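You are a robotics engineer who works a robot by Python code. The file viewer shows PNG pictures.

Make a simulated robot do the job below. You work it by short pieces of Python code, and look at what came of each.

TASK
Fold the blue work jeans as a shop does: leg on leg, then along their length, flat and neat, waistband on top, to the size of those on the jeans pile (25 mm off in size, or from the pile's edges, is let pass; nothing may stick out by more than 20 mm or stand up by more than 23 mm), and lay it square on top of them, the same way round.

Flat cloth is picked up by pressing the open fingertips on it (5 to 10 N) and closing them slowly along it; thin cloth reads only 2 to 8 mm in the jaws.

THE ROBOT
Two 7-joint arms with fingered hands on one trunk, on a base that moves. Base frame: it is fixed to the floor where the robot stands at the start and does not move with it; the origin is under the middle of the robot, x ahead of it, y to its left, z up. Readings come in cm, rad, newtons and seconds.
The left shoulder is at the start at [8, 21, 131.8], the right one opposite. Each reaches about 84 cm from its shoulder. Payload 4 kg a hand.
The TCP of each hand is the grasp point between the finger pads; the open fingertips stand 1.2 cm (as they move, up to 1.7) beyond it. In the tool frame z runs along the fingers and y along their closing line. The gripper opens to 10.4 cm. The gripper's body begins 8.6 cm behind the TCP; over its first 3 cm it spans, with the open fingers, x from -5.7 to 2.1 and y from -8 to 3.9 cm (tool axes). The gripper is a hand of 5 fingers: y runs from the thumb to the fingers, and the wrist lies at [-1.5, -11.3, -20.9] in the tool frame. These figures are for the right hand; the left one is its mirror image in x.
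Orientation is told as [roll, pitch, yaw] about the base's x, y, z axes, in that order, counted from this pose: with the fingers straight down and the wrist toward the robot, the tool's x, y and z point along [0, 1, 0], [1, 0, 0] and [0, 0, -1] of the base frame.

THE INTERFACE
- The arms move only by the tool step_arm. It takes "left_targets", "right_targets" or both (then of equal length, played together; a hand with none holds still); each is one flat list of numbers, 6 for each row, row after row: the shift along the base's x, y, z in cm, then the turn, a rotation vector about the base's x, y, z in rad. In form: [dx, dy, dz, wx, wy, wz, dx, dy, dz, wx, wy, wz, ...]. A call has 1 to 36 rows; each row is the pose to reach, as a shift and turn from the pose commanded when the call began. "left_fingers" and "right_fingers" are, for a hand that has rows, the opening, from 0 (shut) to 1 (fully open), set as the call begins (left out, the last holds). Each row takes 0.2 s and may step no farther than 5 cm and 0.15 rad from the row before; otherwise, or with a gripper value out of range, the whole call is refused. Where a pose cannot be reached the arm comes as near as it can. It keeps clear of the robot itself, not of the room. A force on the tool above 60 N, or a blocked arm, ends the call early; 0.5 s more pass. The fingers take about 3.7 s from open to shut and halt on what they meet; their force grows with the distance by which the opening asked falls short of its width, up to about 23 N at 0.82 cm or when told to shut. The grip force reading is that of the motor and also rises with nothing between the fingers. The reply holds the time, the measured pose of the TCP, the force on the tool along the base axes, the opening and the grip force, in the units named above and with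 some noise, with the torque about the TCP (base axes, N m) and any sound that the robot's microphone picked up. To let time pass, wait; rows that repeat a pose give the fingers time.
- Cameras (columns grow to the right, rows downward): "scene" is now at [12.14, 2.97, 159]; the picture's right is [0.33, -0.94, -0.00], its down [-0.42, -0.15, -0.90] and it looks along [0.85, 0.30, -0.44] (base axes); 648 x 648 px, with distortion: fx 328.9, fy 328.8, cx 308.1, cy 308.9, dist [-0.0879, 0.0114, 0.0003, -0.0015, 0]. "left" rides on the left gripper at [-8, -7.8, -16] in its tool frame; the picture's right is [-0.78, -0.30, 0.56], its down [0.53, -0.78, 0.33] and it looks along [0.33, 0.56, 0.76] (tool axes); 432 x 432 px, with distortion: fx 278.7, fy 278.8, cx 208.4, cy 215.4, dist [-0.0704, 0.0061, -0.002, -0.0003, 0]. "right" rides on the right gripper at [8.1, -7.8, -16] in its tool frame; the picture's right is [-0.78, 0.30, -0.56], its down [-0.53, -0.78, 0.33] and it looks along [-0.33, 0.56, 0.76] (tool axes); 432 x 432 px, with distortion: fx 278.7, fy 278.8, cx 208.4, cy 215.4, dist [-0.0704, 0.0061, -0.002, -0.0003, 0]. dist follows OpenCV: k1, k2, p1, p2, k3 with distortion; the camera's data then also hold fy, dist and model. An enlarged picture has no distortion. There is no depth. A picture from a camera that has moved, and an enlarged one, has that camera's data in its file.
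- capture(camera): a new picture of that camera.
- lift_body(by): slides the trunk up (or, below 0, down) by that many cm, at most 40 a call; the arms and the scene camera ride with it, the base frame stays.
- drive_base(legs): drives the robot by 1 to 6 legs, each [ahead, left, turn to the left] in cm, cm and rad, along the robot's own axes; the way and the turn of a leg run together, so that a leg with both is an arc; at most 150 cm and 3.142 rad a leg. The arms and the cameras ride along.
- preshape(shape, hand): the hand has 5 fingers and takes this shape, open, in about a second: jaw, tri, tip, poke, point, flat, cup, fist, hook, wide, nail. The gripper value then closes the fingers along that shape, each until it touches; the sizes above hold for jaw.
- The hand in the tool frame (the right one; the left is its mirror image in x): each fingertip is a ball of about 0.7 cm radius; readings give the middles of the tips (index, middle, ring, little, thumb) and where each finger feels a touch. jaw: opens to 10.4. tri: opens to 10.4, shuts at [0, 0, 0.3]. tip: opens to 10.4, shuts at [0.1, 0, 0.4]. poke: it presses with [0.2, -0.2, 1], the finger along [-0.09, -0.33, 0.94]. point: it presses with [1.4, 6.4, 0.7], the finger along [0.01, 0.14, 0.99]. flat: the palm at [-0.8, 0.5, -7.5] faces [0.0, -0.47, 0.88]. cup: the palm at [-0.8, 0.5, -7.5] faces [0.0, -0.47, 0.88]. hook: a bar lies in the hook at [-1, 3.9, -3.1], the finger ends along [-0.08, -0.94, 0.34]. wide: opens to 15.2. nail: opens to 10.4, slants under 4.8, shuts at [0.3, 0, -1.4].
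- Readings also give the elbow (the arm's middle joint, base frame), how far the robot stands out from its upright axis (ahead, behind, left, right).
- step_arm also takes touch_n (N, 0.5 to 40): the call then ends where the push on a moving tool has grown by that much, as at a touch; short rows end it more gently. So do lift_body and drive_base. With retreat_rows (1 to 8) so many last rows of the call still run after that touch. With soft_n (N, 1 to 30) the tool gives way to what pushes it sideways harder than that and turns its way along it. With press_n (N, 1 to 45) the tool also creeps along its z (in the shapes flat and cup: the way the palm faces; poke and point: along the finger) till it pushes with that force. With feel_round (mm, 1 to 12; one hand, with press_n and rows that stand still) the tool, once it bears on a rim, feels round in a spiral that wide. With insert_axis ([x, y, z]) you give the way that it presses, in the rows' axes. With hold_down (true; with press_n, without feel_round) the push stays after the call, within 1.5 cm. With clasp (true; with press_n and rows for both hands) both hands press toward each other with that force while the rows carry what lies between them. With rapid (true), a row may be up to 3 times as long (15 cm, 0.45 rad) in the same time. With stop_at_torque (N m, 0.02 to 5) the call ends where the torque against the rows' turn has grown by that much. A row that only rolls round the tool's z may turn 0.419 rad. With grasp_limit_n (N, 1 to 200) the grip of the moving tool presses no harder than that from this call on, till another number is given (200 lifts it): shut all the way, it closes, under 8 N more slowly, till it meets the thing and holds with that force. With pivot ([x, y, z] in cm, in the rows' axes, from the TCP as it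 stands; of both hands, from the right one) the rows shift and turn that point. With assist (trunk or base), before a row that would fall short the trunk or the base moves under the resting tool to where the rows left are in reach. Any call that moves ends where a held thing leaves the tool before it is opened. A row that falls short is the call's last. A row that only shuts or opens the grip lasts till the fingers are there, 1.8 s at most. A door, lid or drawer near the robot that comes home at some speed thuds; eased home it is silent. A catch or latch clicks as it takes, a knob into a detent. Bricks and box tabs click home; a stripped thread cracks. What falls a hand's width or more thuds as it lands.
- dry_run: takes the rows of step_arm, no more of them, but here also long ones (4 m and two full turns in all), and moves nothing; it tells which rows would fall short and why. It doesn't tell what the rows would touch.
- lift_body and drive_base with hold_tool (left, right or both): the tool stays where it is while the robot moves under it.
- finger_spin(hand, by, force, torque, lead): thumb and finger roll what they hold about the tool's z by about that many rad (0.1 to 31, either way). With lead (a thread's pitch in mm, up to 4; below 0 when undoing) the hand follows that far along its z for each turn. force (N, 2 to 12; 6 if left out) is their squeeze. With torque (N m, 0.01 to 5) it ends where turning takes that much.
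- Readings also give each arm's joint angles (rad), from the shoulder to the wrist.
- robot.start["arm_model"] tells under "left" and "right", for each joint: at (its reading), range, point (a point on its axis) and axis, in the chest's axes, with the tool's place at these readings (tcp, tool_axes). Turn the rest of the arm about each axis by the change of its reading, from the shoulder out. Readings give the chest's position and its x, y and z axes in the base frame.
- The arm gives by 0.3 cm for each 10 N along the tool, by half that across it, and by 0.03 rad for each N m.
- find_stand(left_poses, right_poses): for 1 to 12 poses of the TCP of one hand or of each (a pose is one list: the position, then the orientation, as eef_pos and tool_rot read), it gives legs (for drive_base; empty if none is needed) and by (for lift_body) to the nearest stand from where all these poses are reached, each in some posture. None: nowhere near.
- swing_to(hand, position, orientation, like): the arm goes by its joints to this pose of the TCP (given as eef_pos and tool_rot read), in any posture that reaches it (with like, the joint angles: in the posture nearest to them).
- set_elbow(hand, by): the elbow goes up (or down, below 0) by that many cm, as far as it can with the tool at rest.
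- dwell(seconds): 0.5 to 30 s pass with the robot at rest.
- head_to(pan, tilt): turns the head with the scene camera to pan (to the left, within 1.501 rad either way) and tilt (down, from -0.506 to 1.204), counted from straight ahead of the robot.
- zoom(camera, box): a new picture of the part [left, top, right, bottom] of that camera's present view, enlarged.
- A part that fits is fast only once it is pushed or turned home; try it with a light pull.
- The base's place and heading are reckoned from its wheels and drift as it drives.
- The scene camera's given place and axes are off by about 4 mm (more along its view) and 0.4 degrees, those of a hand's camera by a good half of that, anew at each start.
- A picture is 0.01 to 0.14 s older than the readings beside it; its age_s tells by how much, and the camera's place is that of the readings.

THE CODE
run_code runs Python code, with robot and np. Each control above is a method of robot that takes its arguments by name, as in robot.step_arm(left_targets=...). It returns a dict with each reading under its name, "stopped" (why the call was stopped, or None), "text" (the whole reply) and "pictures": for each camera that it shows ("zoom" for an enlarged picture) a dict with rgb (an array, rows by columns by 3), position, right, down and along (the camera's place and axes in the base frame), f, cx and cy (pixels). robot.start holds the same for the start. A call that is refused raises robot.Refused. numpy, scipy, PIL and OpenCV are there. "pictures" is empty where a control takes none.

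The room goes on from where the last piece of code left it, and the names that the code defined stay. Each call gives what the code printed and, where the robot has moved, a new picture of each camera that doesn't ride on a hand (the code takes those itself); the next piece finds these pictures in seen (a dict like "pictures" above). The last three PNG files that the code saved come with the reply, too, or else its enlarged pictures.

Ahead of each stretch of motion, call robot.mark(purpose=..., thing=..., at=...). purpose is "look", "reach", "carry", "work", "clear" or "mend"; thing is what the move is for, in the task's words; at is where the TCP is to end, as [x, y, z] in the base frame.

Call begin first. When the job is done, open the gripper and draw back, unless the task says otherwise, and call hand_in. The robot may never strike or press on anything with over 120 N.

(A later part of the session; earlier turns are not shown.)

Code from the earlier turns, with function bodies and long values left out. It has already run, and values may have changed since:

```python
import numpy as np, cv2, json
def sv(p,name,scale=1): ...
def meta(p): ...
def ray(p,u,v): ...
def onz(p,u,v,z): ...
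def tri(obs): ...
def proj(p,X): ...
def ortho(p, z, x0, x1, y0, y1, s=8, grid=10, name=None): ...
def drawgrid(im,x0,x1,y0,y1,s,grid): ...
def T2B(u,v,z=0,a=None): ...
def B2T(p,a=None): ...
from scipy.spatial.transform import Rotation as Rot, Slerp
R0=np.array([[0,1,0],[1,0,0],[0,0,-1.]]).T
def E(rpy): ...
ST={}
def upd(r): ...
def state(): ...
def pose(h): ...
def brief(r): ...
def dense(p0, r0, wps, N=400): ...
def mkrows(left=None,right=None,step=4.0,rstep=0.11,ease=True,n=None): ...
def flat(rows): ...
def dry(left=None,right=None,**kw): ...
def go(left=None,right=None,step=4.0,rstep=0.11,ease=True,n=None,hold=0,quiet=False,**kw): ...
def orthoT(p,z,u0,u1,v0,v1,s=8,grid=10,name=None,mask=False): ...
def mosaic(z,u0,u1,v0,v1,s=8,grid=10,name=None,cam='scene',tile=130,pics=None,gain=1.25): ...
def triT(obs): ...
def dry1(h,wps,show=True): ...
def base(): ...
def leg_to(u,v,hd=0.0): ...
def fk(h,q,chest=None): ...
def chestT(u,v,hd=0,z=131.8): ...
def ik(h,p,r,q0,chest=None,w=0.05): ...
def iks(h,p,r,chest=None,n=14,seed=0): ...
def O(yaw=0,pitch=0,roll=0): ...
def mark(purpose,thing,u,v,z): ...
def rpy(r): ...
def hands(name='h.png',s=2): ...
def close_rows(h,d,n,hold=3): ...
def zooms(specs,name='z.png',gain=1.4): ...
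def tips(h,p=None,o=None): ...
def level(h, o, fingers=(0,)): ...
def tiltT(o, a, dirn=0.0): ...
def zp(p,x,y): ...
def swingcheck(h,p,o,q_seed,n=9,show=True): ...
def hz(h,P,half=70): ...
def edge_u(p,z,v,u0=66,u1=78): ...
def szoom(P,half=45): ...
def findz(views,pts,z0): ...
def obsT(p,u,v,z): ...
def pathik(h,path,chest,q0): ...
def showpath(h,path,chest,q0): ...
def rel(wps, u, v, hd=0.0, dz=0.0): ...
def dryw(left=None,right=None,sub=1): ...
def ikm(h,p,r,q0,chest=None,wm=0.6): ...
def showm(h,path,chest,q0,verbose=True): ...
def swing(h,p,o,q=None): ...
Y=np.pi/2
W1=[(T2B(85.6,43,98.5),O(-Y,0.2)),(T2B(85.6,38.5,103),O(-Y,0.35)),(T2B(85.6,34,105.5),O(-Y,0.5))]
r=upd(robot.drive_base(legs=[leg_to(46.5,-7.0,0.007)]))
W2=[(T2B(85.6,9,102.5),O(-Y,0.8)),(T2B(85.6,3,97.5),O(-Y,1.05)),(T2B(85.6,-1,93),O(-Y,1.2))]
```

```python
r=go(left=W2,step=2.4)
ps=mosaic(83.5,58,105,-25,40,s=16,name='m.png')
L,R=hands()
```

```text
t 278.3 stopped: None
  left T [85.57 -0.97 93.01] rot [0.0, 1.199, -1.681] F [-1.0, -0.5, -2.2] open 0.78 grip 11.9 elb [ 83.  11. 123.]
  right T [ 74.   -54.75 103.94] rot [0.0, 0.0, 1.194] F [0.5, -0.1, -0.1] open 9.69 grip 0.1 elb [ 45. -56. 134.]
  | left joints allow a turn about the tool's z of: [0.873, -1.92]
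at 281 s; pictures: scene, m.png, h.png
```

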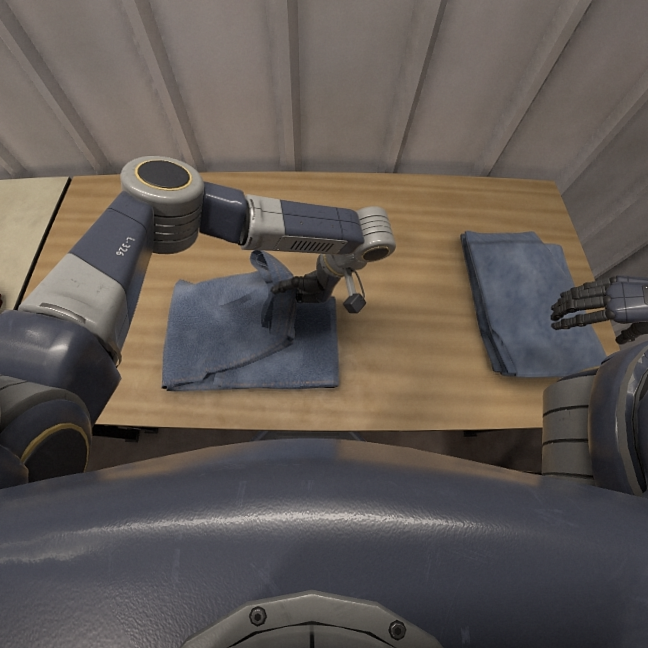

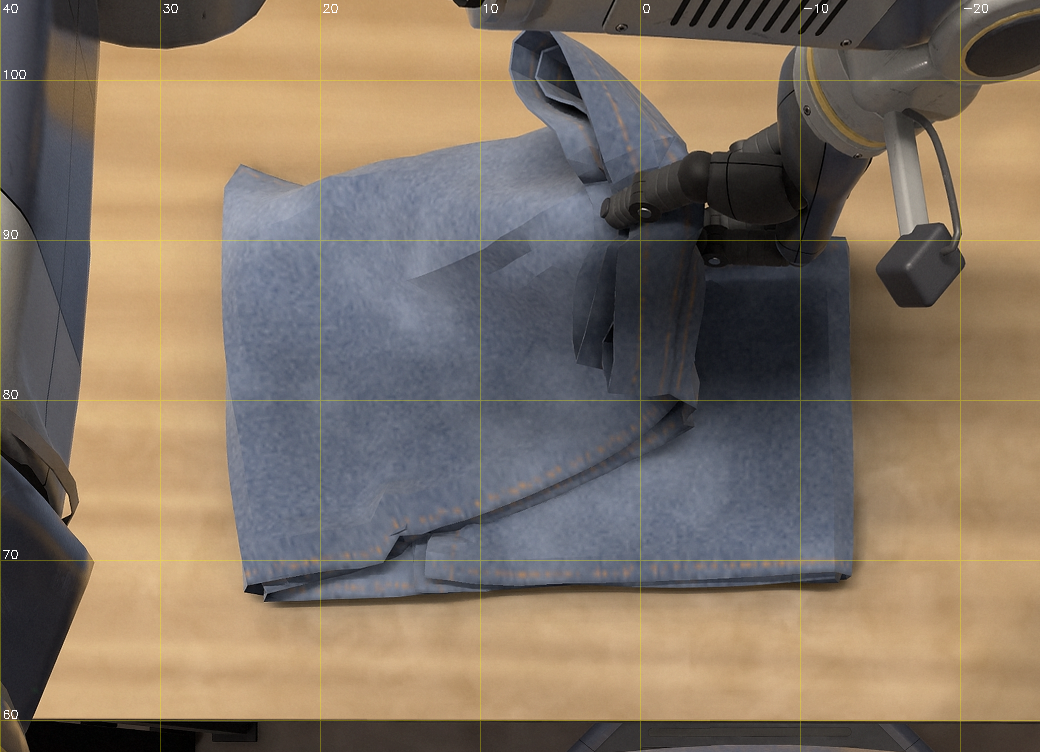

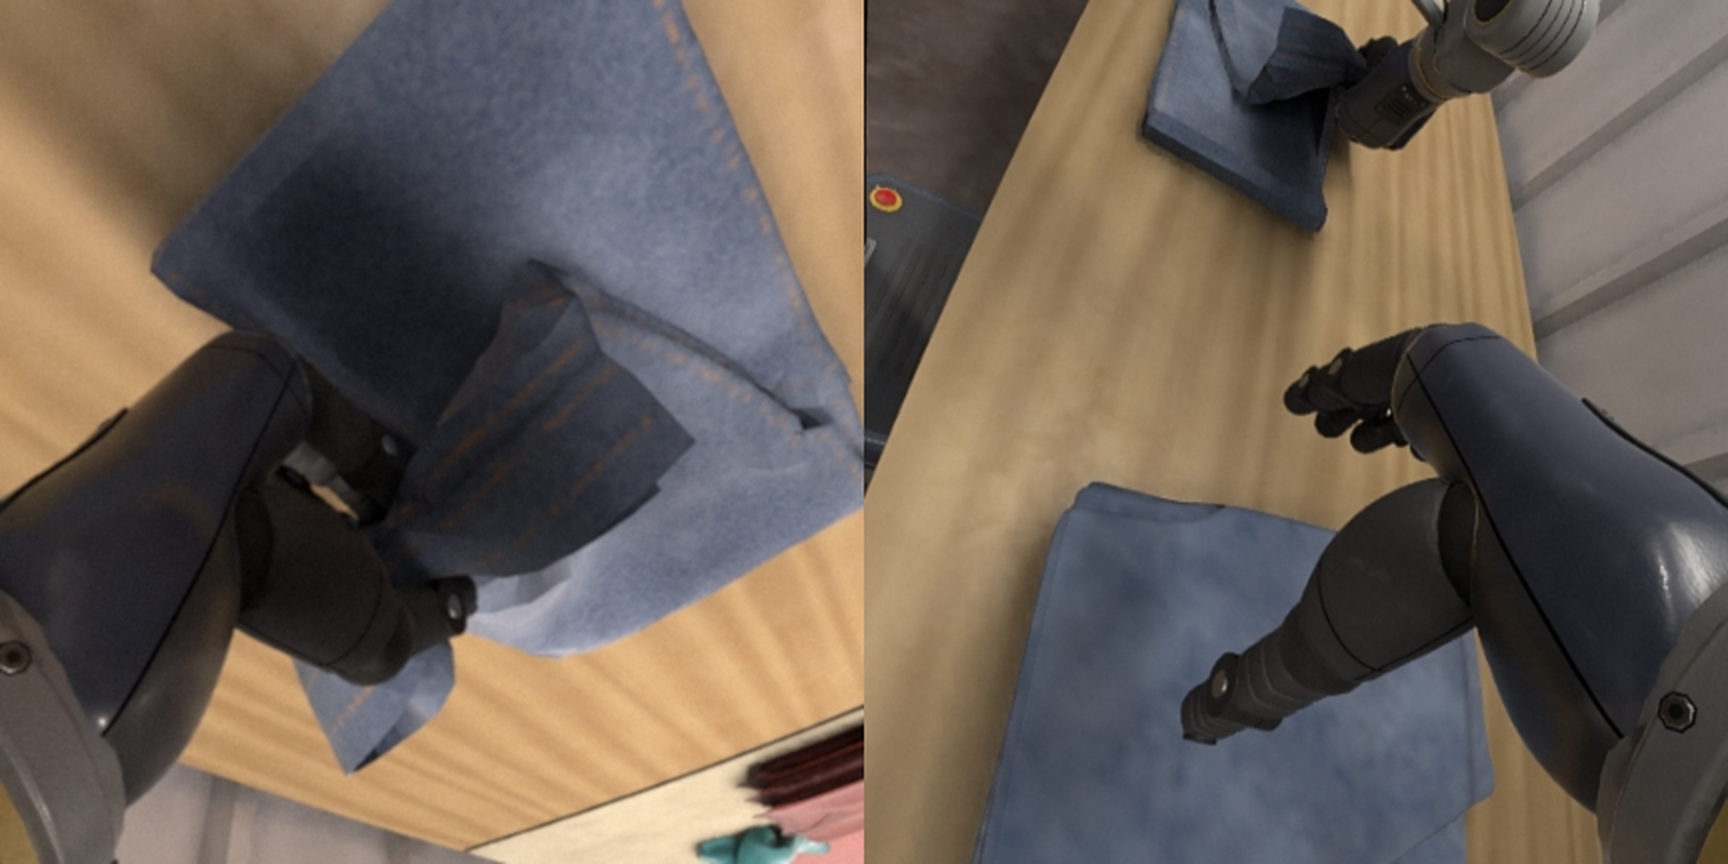

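```python
ps=zooms([('scene',[165,240,285,320]),('left',[170,220,432,400])],gain=1.4)
ps2=zooms([('right',[150,0,270,120])],gain=1.8,name='z2.png')
```

```text
at 284 s; pictures: z.png, z2.png
```

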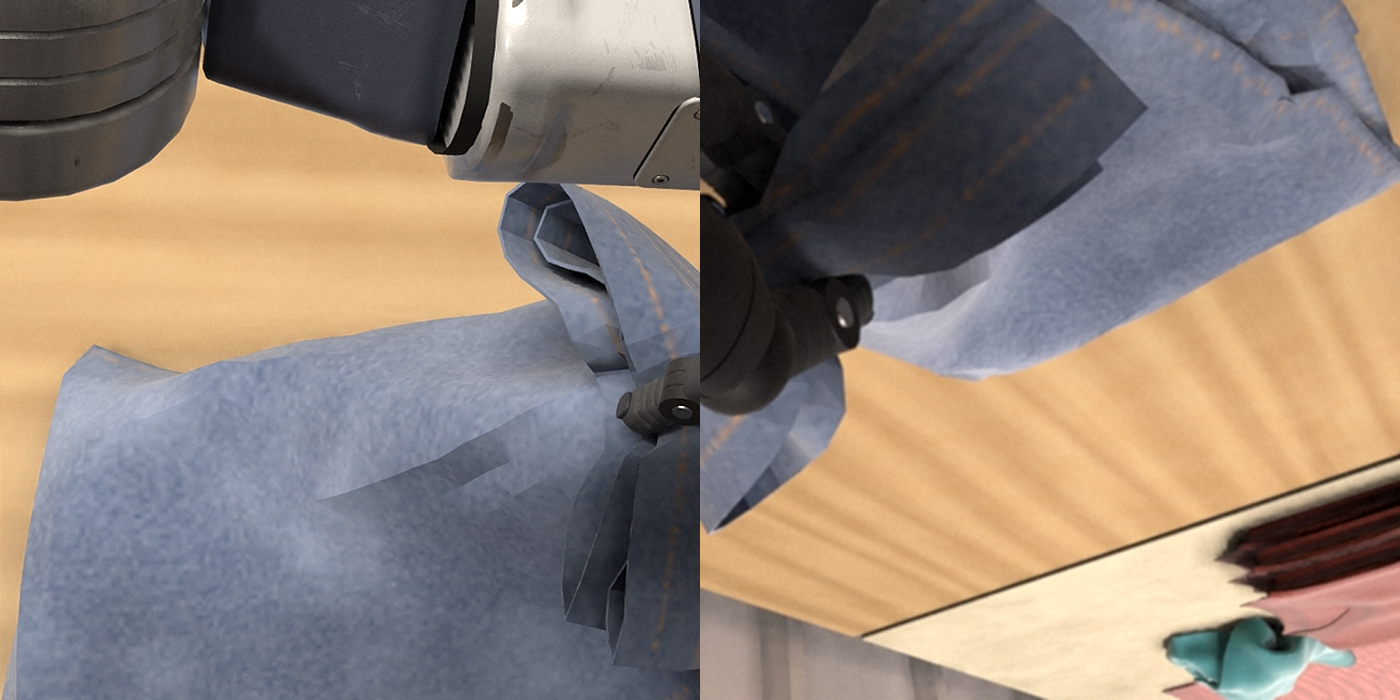

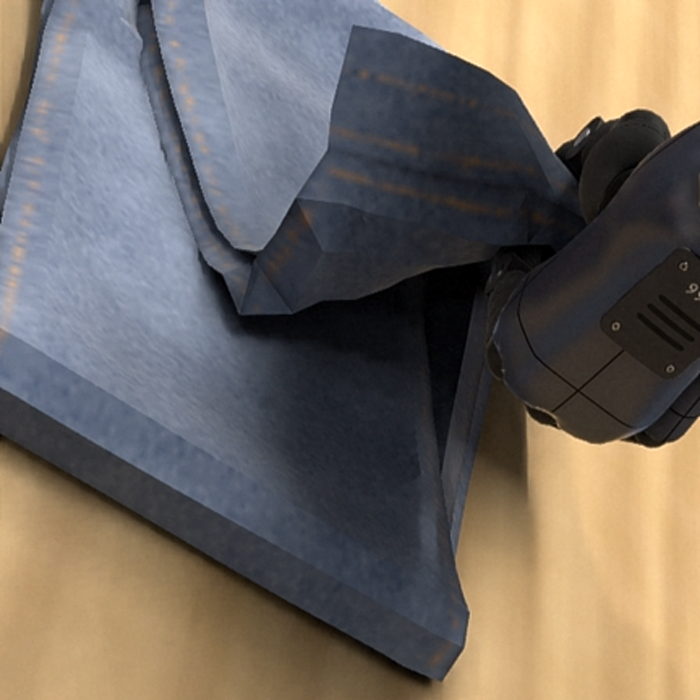

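```python
r=go(left=[(T2B(83.3,-1.8,91.8),O(-Y,1.22)),(T2B(81.6,-3.0,89.2),O(-Y,1.25))],step=1.3)
print(tips('left').round(2))
ps=mosaic(83.5,58,105,-25,40,s=16,name='m.png')
L,R=hands()
```

```text
t 287.6 stopped: None
  left T [81.66 -3.01 89.21] rot [-0.004, 1.244, -1.684] F [0.8, -0.2, -0.7] open 0.78 grip 12.2 elb [ 81.   8. 120.]
  right T [ 74.   -54.76 103.94] rot [0.0, 0.0, 1.194] F [0.7, -0.3, -0.2] open 9.69 grip 0.0 elb [ 45. -56. 134.]
  | left joints allow a turn about the tool's z of: [0.873, -1.92]
[[81.13 -2.72 89.24]
 [82.63 -2.71 89.21]
 [84.39 -2.96 89.2 ]
 [85.97 -5.47 85.7 ]
 [81.56 -2.1  91.33]]
at 290 s; pictures: scene, m.png, h.png
```

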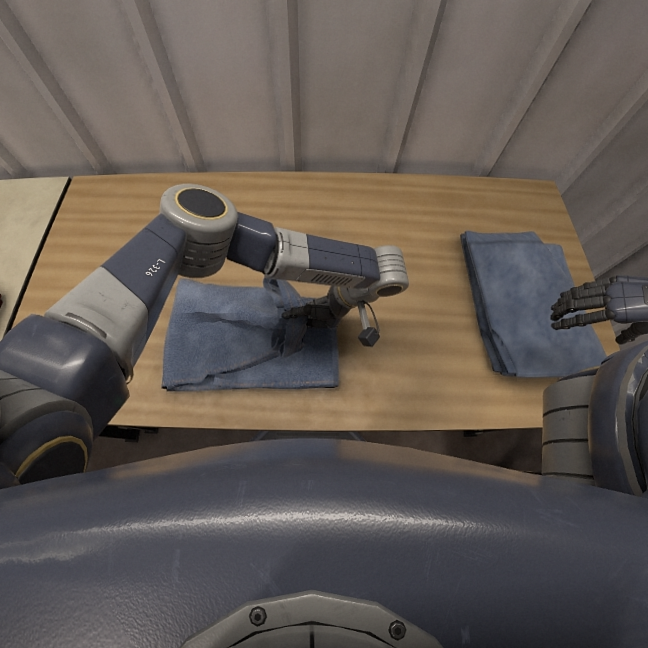

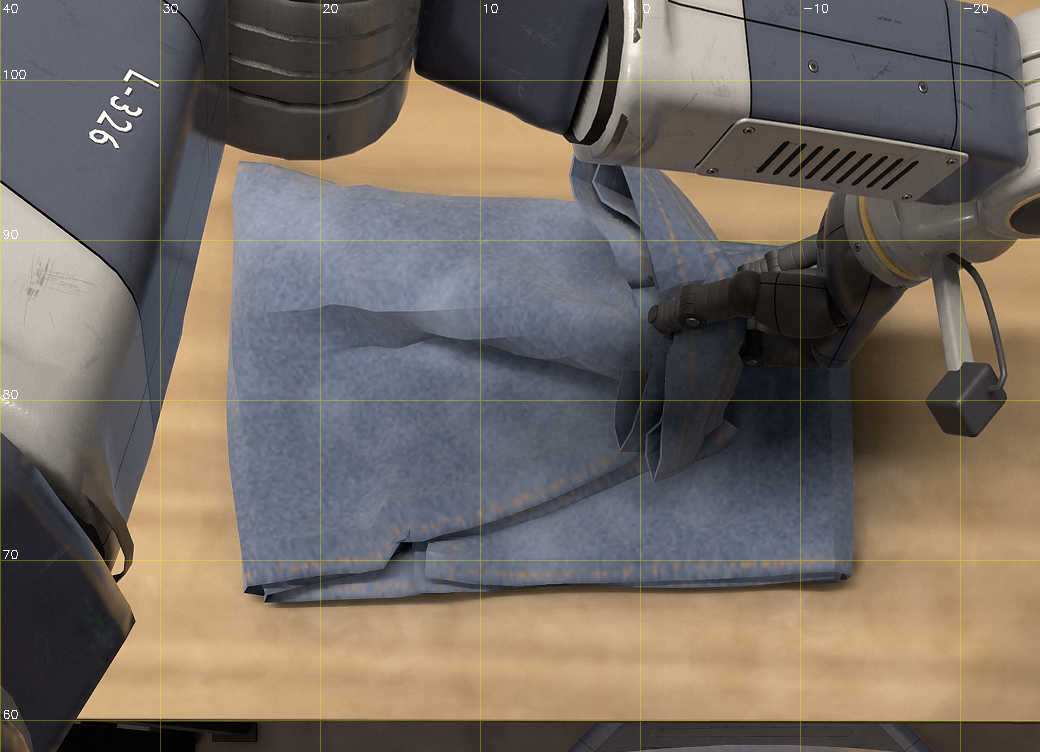

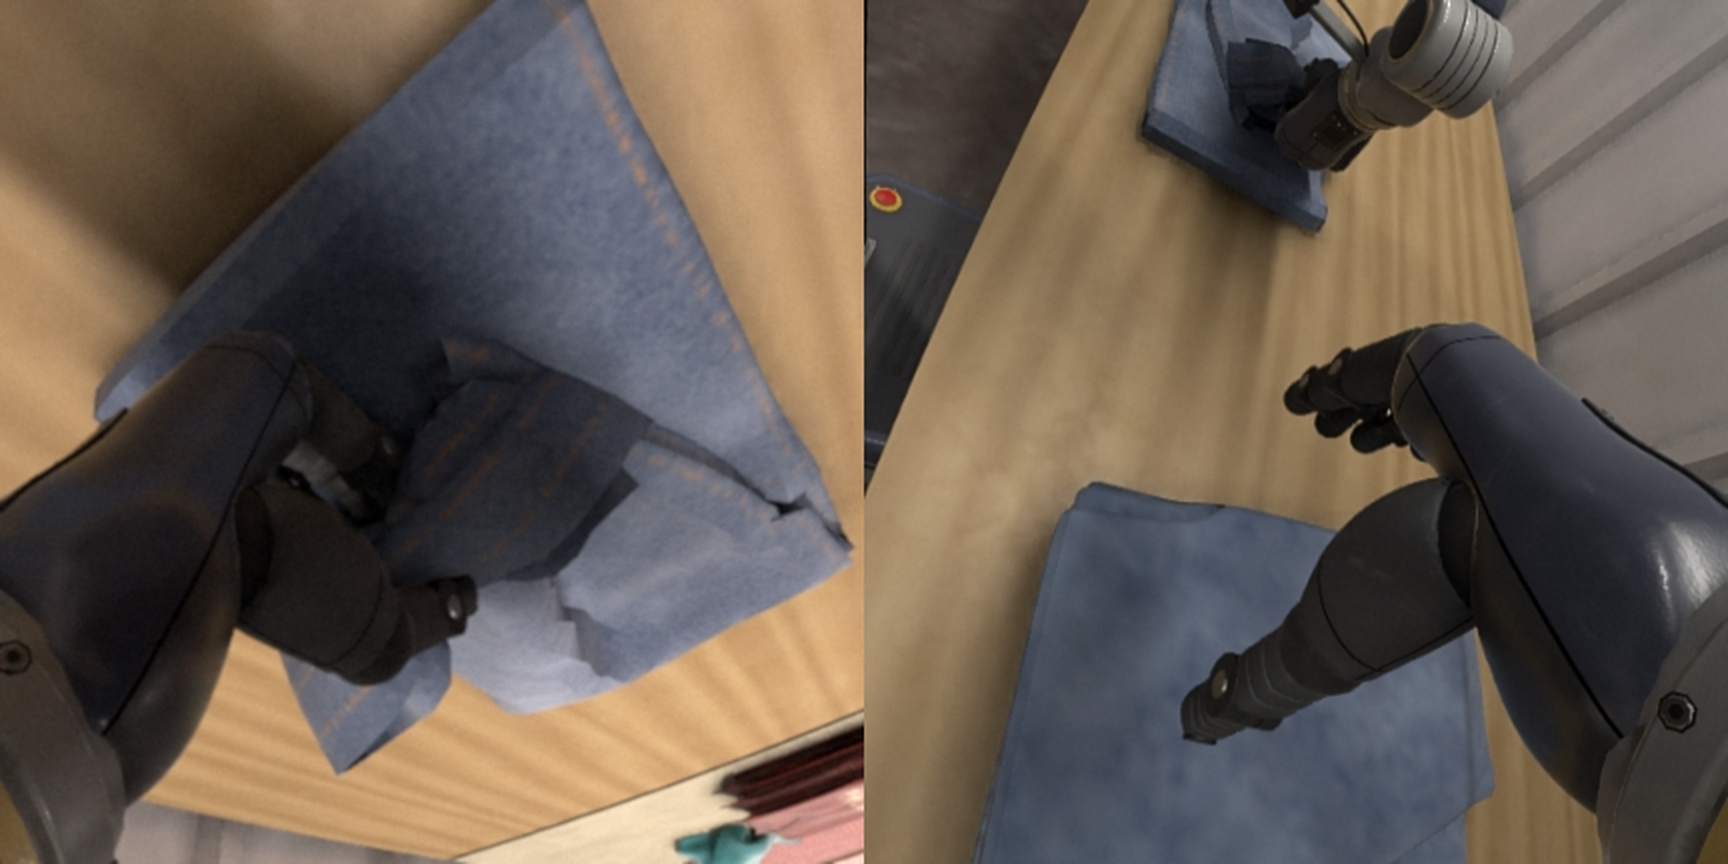

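```python
ps=zooms([('scene',[170,265,240,315]),('scene',[225,265,295,315])],gain=1.5)
```

```text
at 292 s; pictures: z.png
```

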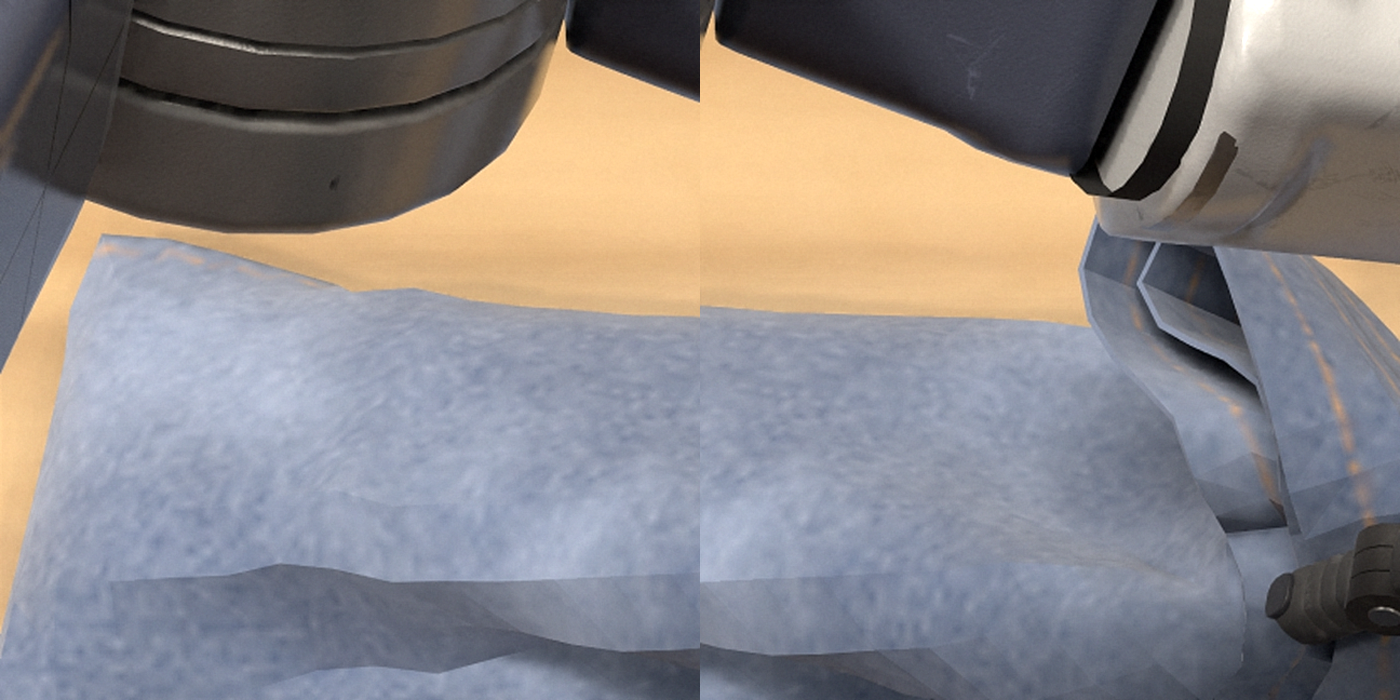

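```python
r=go(left=[(T2B(84.3,-3.8,89.0),O(-Y,1.25)),(T2B(86.3,-5.5,88.4),O(-Y,1.25))],step=1.3)
print(tips('left').round(2))
ps=mosaic(83.5,58,105,-25,40,s=16,name='m.png')
L,R=hands()
```

```text
t 295.7 stopped: None
  left T [86.2  -5.5  88.36] rot [0.005, 1.255, -1.674] F [-1.7, 0.8, -0.6] open 0.78 grip 11.8 elb [ 80.   4. 120.]
  right T [ 73.99 -54.76 103.94] rot [0.0, 0.0, 1.194] F [0.6, -0.2, 0.2] open 9.69 grip 0.0 elb [ 45. -56. 134.]
  | left joints allow a turn about the tool's z of: [0.349, -1.92]
[[85.67 -5.21 88.39]
 [87.17 -5.19 88.37]
 [88.93 -5.44 88.36]
 [90.53 -7.91 84.83]
 [86.09 -4.61 90.49]]
at 298 s; pictures: scene, m.png, h.png
```

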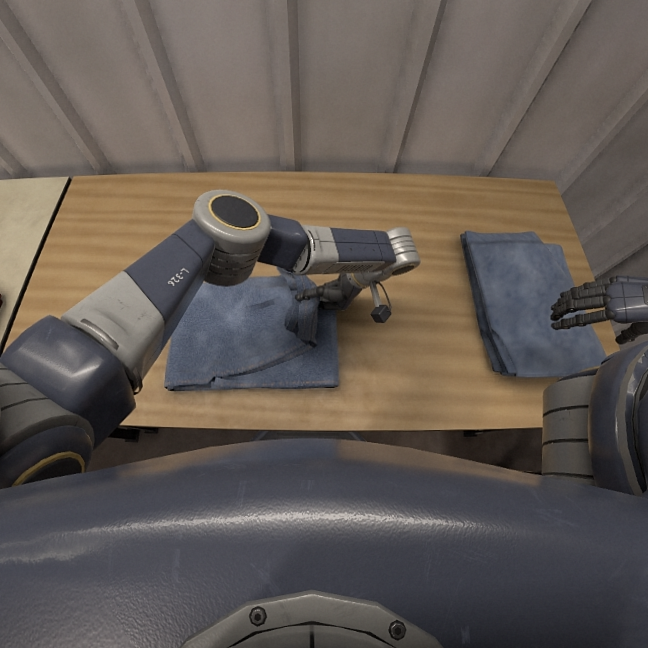

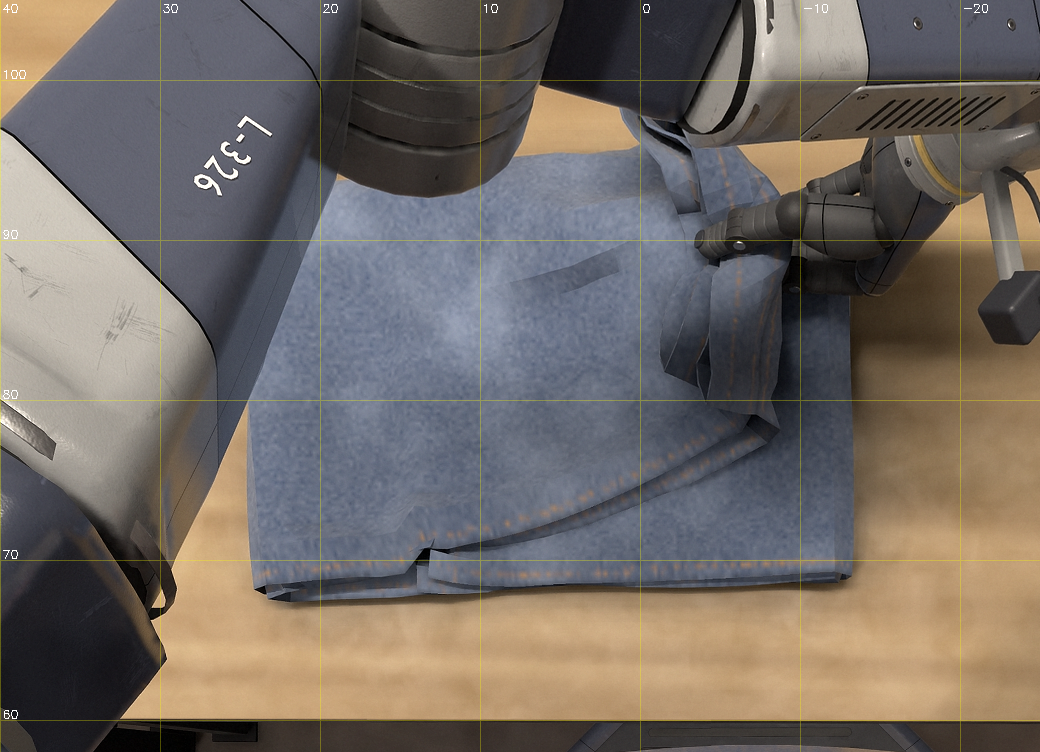

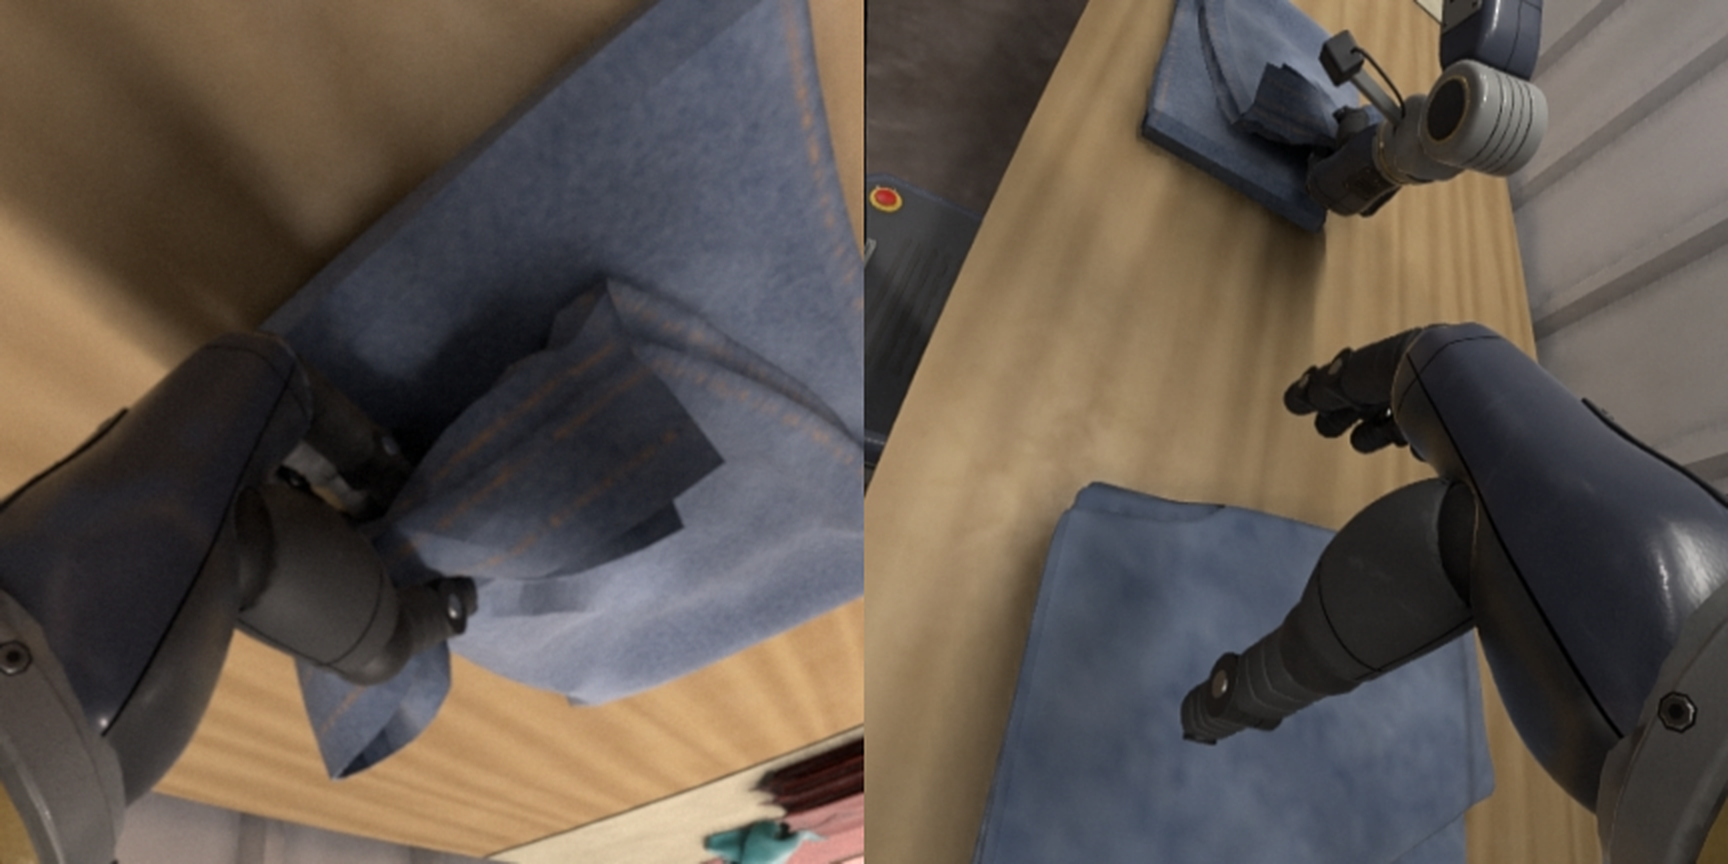

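```python
mark('clear','blue work jeans, waistband',86.3,-16,90.5)
p,o=pose('left')
rows=mkrows(left=[(T2B(86.3,-10.5,88.8),O(-Y,1.2)),(T2B(86.3,-16,90.5),O(-Y,1.05))],step=1.3)['left_targets']
rows=np.vstack([np.zeros((7,6)),rows])
print(robot.dry_run(**flat({'left_targets':rows}))['text'][:300])
r=upd(robot.step_arm(**flat({'left_targets':rows}),left_fingers=0.55));brief(r)
print(tips('left').round(2))
ps=mosaic(83.5,58,105,-25,40,s=16,name='m.png')
L,R=hands()
```

```text
every row is in reach
left fingertips at the last pose, as now bent (base frame): [[83.6, -25.0, 90.5], [85.1, -25.1, 90.6], [86.8, -25.6, 90.5], [88.0, -28.9, 87.6], [84.1, -24.0, 92.4]]
t 303.7 stopped: None
  left T [ 86.36 -15.87  90.52] rot [0.003, 1.049, -1.681] F [-1.8, -1.2, -1.7] open 5.7 grip 0.1 elb [ 77.  -2. 122.]
  right T [ 74.   -54.75 103.94] rot [0.0, 0.0, 1.194] F [0.4, -0.3, 0.2] open 9.69 grip 0.1 elb [ 45. -56. 134.]
  | left joints allow a turn about the tool's z of: [0.175, -1.571]
[[ 85.82 -17.31  87.24]
 [ 87.48 -17.25  87.3 ]
 [ 89.   -17.7   87.36]
 [ 90.55 -18.91  87.8 ]
 [ 86.34 -13.65  93.58]]
at 306 s; pictures: scene, m.png, h.png
```

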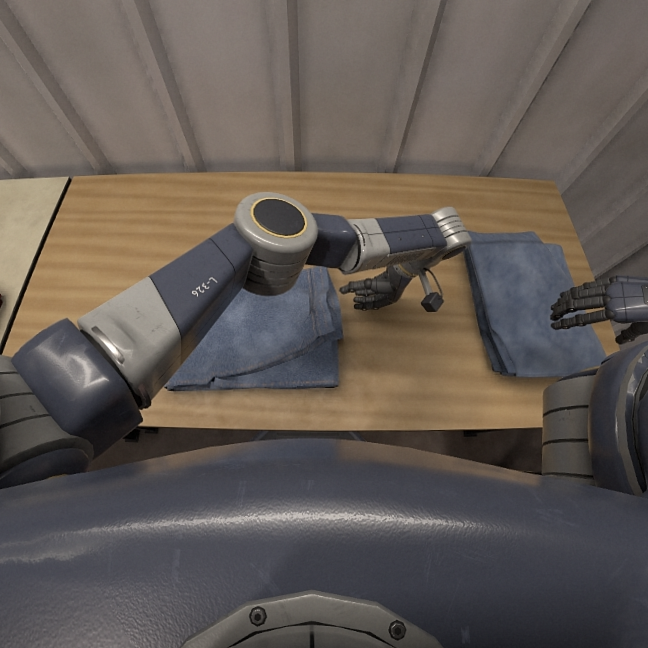

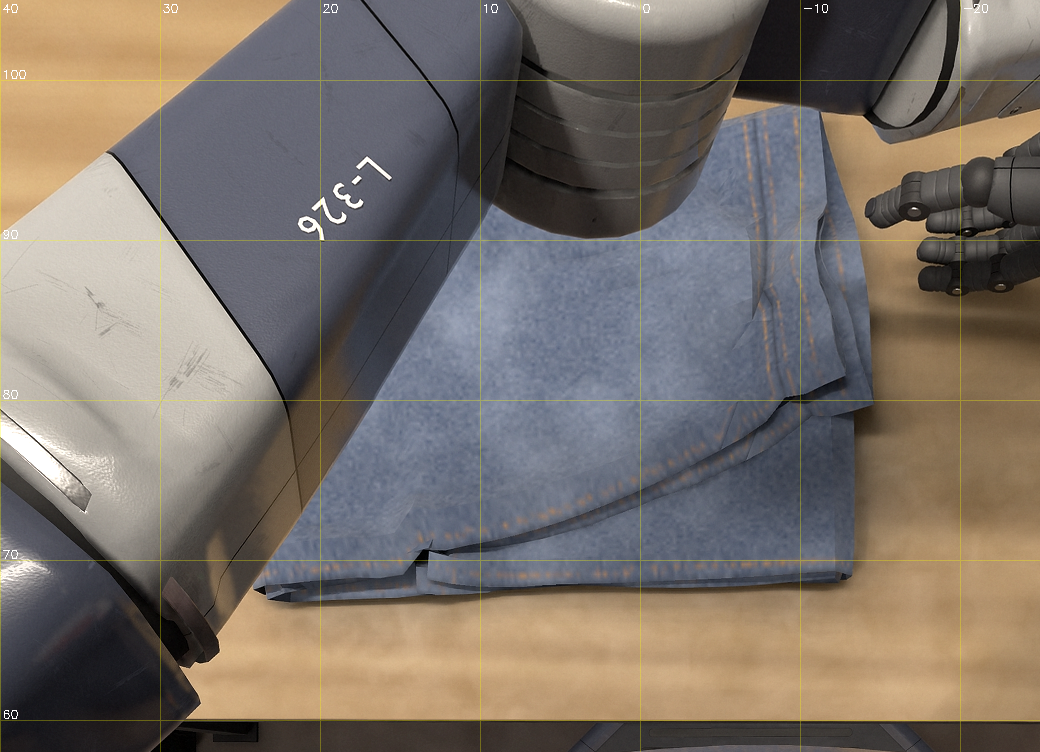

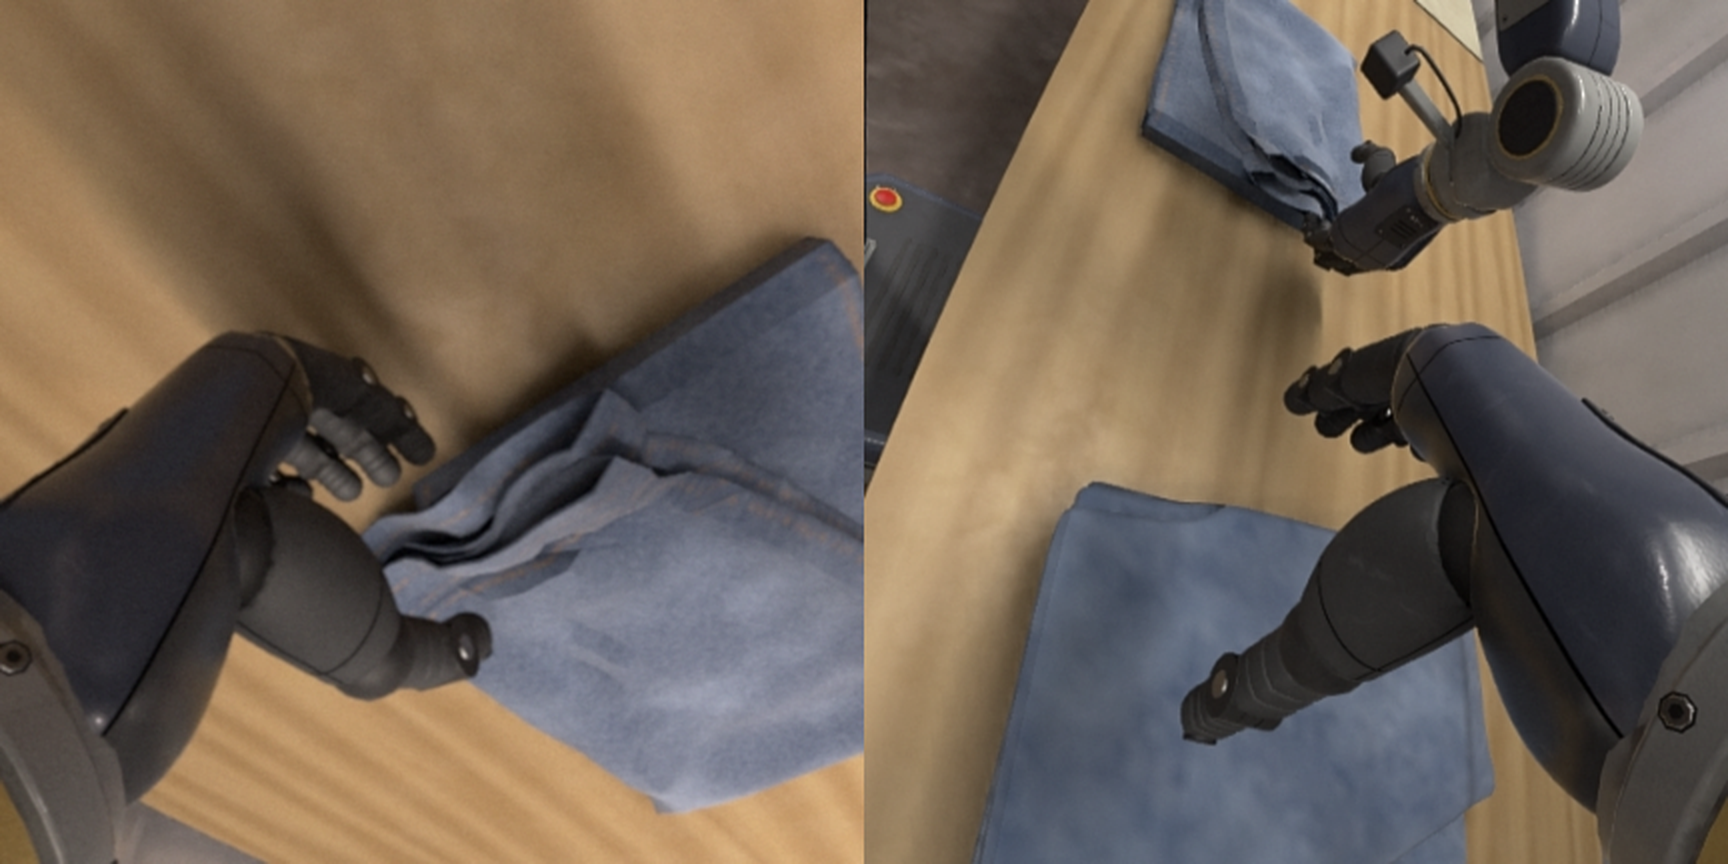

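```python
ps=zooms([('left',[170,170,370,370]),('right',[150,10,270,130])],gain=1.6)
ps2=zooms([('scene',[275,260,365,350])],gain=1.5,name='z2.png')
```

```text
at 309 s; pictures: z.png, z2.png
```

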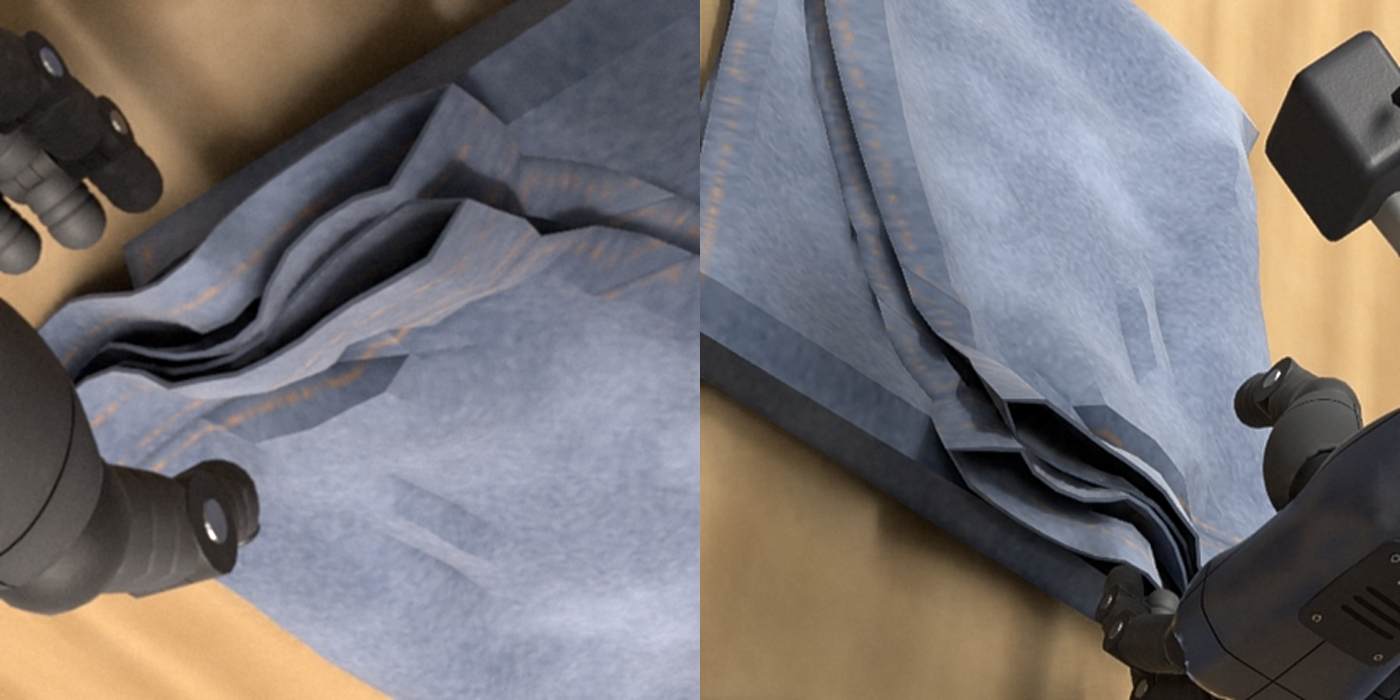

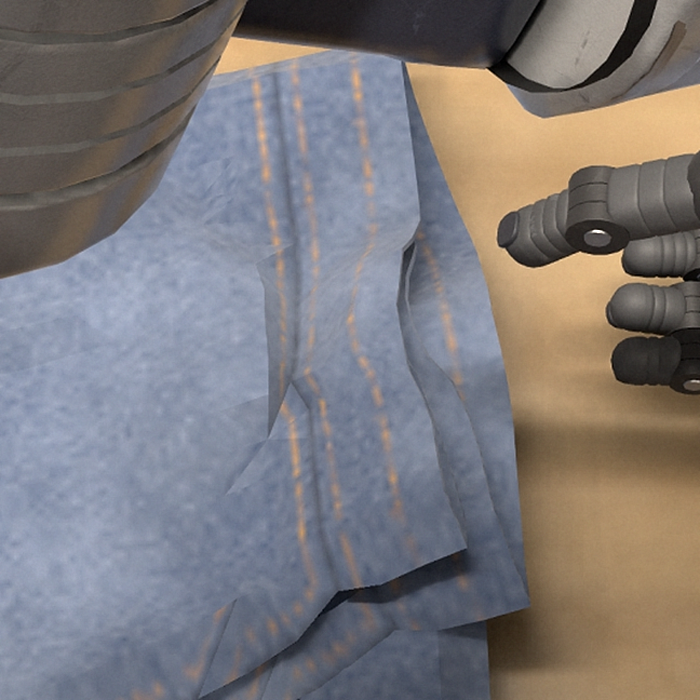

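```python
pl,pr=ps;psn=ps2[0]
print('upper near corner',triT([zp(pl,466,199),zp(pr,312,402),zp(psn,466,549)]))
print('lower near corner',triT([zp(pl,452,84),zp(pr,252,451),zp(psn,530,607)]))
print('upper seam kink',triT([zp(pl,541,235),zp(pr,243,341),zp(psn,340,591)]))
print('crease end',triT([zp(pl,408,355),zp(psn,296,380)]))
print('far corner of fold',triT([zp(pr,559,131),obsT(robot.capture(camera='scene')['pictures']['scene'],94.7,24,83.5)]))
for x,y in [(405,62),(420,222),(480,240),(515,440)]:
    for z in (83,85,87): print((x,y),z,B2T(onz(*zp(psn,x,y),z)).round(1),end=' ')
    print()
```

```text
upper near corner (array([ 79.91, -12.48,  87.68]), [0.05, 0.04, 0.02])
lower near corner (array([ 78.74, -14.31,  86.1 ]), [0.12, 0.13, 0.08])
upper seam kink (array([78.72, -8.96, 85.92]), [0.45, 0.99, 0.55])
crease end (array([84.44, -7.95, 86.85]), [0.84, 0.84])
far corner of fold (array([93.92, 23.67, 84.18]), [0.35, 0.35])
(405, 62) 83 [ 98.3 -11.4  83. ] (405, 62) 85 [ 97.1 -11.2  85. ] (405, 62) 87 [ 95.9 -11.1  87. ] 
(420, 222) 83 [ 92.5 -11.7  83. ] (420, 222) 85 [ 91.4 -11.6  85. ] (420, 222) 87 [ 90.4 -11.5  87. ] 
(480, 240) 83 [ 91.9 -13.6  83. ] (480, 240) 85 [ 90.8 -13.4  85. ] (480, 240) 87 [ 89.8 -13.2  87. ] 
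(515, 440) 83 [ 85.1 -14.4  83. ] (515, 440) 85 [ 84.3 -14.2  85. ] (515, 440) 87 [ 83.5 -14.   87. ]
at 311 s; pictures: none, as the robot has not moved
```

```python
def OS(h,yaw,pitch,splay):
    # yaw/pitch as O, then a turn about the tool's own y so that the wrist goes outward
    o=O(yaw,pitch);ay=(o.as_matrix()@R0)[:,1]
    return Rot.from_rotvec(ay*(-splay if h=='left' else splay))*o
for h,u in(('left',87.5),('right',71.5)):
    o=OS(h,-Y,0.9,0.22);M=o.as_matrix()@R0;sx=-1 if h=='left' else 1
    print(h,'cam',B2T(T2B(u,-10,85)+M@[8*sx,-7.8,-16]).round(1),'wrist',B2T(T2B(u,-10,85)+M@[-1.5*sx,-11.3,-20.9]).round(1))
def pick(h):
    u=87.5 if h=='left' else 71.5
    return [(T2B(u,-16,87),OS(h,-Y,0.9,.22)),(T2B(u,-10,85),OS(h,-Y,0.9,.22)),(T2B(u,-8,100),OS(h,-Y,0.6,.22)),(T2B(u,-6,115),OS(h,-Y,0.25,.22)),(T2B(u,-6,128),OS(h,-Y,0.0,.22))]
qL=np.array(ST['left_joint angles'])
for (bu,bv,hd) in [(45.8,-7.3,0),(45.8,0,0),(45.8,8,0),(45,0,-.3),(45,8,-.3),(45,8,-.6),(48,16,-.6),(48,16,-.9),(52,24,-.9)]:
    c=chestT(bu,bv,hd)
    s=iks('right',*pick('right')[0],chest=c,n=8)
    print((bu,bv,hd),'L',showm('left',pick('left'),c,qL,False))
    for x in s[:1]:
        print('     R',x,showm('right',pick('right'),c,x[1],False))
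```

```text
left cam [ 83.2 -18.8 101.9] wrist [ 93.5 -18.7 106.3]
right cam [ 75.8 -18.8 101.9] wrist [ 65.5 -18.7 106.3]
(45.8, -7.3, 0) L [(0.01, 4, 0.3), (0.43, 4, 0.0), (0.63, 6, 0.0), (0.55, 6, 0.0), (0.45, 6, 0.0)]
     R (0.02, [-1.05, -0.65, 0.38, 2.09, -2.84, 1.19, -0.71], [43.0, -45.0, 109.0]) [(0.06, 5, 0.0), (0.01, 1, 0.5), (0.01, 5, 6.5), (0.01, 1, 21.3), (0.01, 1, 33.5)]
(45.8, 0, 0) L [(0.01, 4, 4.1), (0.01, 4, 1.6), (0.6, 6, 0.0), (0.57, 6, 0.0), (0.48, 2, 0.0)]
     R (0.09, [-0.04, -0.57, 0.19, 2.09, -2.78, 1.38, -1.57], [36.0, -21.0, 108.0]) [(0.25, 5, 0.0), (0.07, 5, 0.0), (0.01, 6, 2.0), (0.01, 1, 17.9), (0.01, 1, 28.2)]
(45.8, 8, 0) L [(0.01, 4, 8.7), (0.01, 4, 5.8), (0.52, 4, 0.0), (0.57, 2, 0.0), (0.49, 2, 0.0)]
     R (0.39, [0.43, -0.4, 0.24, 2.01, 0.39, -1.62, 1.09], [42.0, -7.0, 105.0]) [(0.54, 6, 0.0), (0.55, 4, 0.0), (0.07, 4, 0.0), (0.04, 2, 0.0), (0.01, 2, 4.2)]
(45, 0, -0.3) L [(0.05, 4, 0.1), (0.52, 4, 0.0), (0.64, 6, 0.0), (0.58, 6, 0.0), (0.5, 2, 0.0)]
     R (0.25, [1.09, 1.02, -2.32, 1.94, -2.4, 0.92, -0.49], [49.0, -48.0, 117.0]) [(0.3, 3, 0.0), (0.27, 3, 0.0), (0.4, 4, 0.0), (0.19, 6, 0.0), (0.01, 2, 6.7)]
(45, 8, -0.3) L [(0.01, 4, 4.6), (0.01, 4, 1.7), (0.61, 6, 0.0), (0.59, 2, 0.0), (0.51, 2, 0.0)]
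     R (0.32, [0.92, -0.24, -0.59, 1.88, 0.17, -1.68, 1.1], [42.0, -6.0, 103.0]) [(0.38, 6, 0.0), (0.55, 6, 0.0), (0.28, 6, 0.0), (0.04, 2, 0.0), (0.01, 2, 4.2)]
(45, 8, -0.6) L [(0.1, 4, 0.0), (0.57, 4, 0.0), (0.65, 6, 0.0), (0.61, 2, 0.0), (0.52, 2, 0.0)]
     R (0.44, [-1.18, 1.12, 2.12, 1.7, -0.78, -1.36, 0.28], [62.0, 3.0, 120.0]) [(0.53, 3, 0.0), (0.4, 3, 0.0), (0.26, 1, 0.0), (0.01, 1, 4.0), (0.05, 1, 0.0)]
(48, 16, -0.6) L [(0.01, 4, 3.7), (0.01, 4, 0.5), (0.62, 6, 0.0), (0.62, 2, 0.0), (0.54, 2, 0.0)]
     R (0.41, [-0.8, 1.21, 2.15, 1.64, -0.95, -1.32, -0.01], [70.0, 2.0, 122.0]) [(0.53, 3, 0.0), (0.5, 3, 0.0), (0.41, 4, 0.0), (0.12, 1, 0.0), (0.16, 1, 0.0)]
(48, 16, -0.9) L [(0.31, 4, 0.0), (0.66, 6, 0.0), (0.67, 6, 0.0), (0.62, 2, 0.0), (0.53, 2, 0.0)]
     R (0.58, [0.59, 0.62, -1.36, 1.41, 0.87, -1.43, 1.52], [36.0, -20.0, 107.0]) [(0.63, 6, 0.0), (0.67, 6, 0.0), (0.57, 6, 0.0), (0.28, 6, 0.0), (0.01, 2, 1.7)]
(52, 24, -0.9) L [(0.01, 4, 3.0), (0.15, 4, 0.0), (0.64, 6, 0.0), (0.63, 2, 0.0), (0.54, 2, 0.0)]
     R (0.72, [0.72, 1.08, -1.85, 1.3, 1.45, -1.09, 1.43], [37.0, -22.0, 118.0]) [(0.72, 3, 0.0), (0.66, 3, 0.0), (0.62, 4, 0.0), (0.32, 6, 0.0), (0.01, 2, 0.0)]
at 311 s; pictures: none, as the robot has not moved
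```

```python
ps=zooms([('scene',[450,220,620,390]),('right',[50,225,330,432])],gain=1.7)
pm=mosaic(86,60,118,-88,-38,s=16,name='m.png',gain=1.5)
```

```text
at 315 s; pictures: z.png, m.png
```

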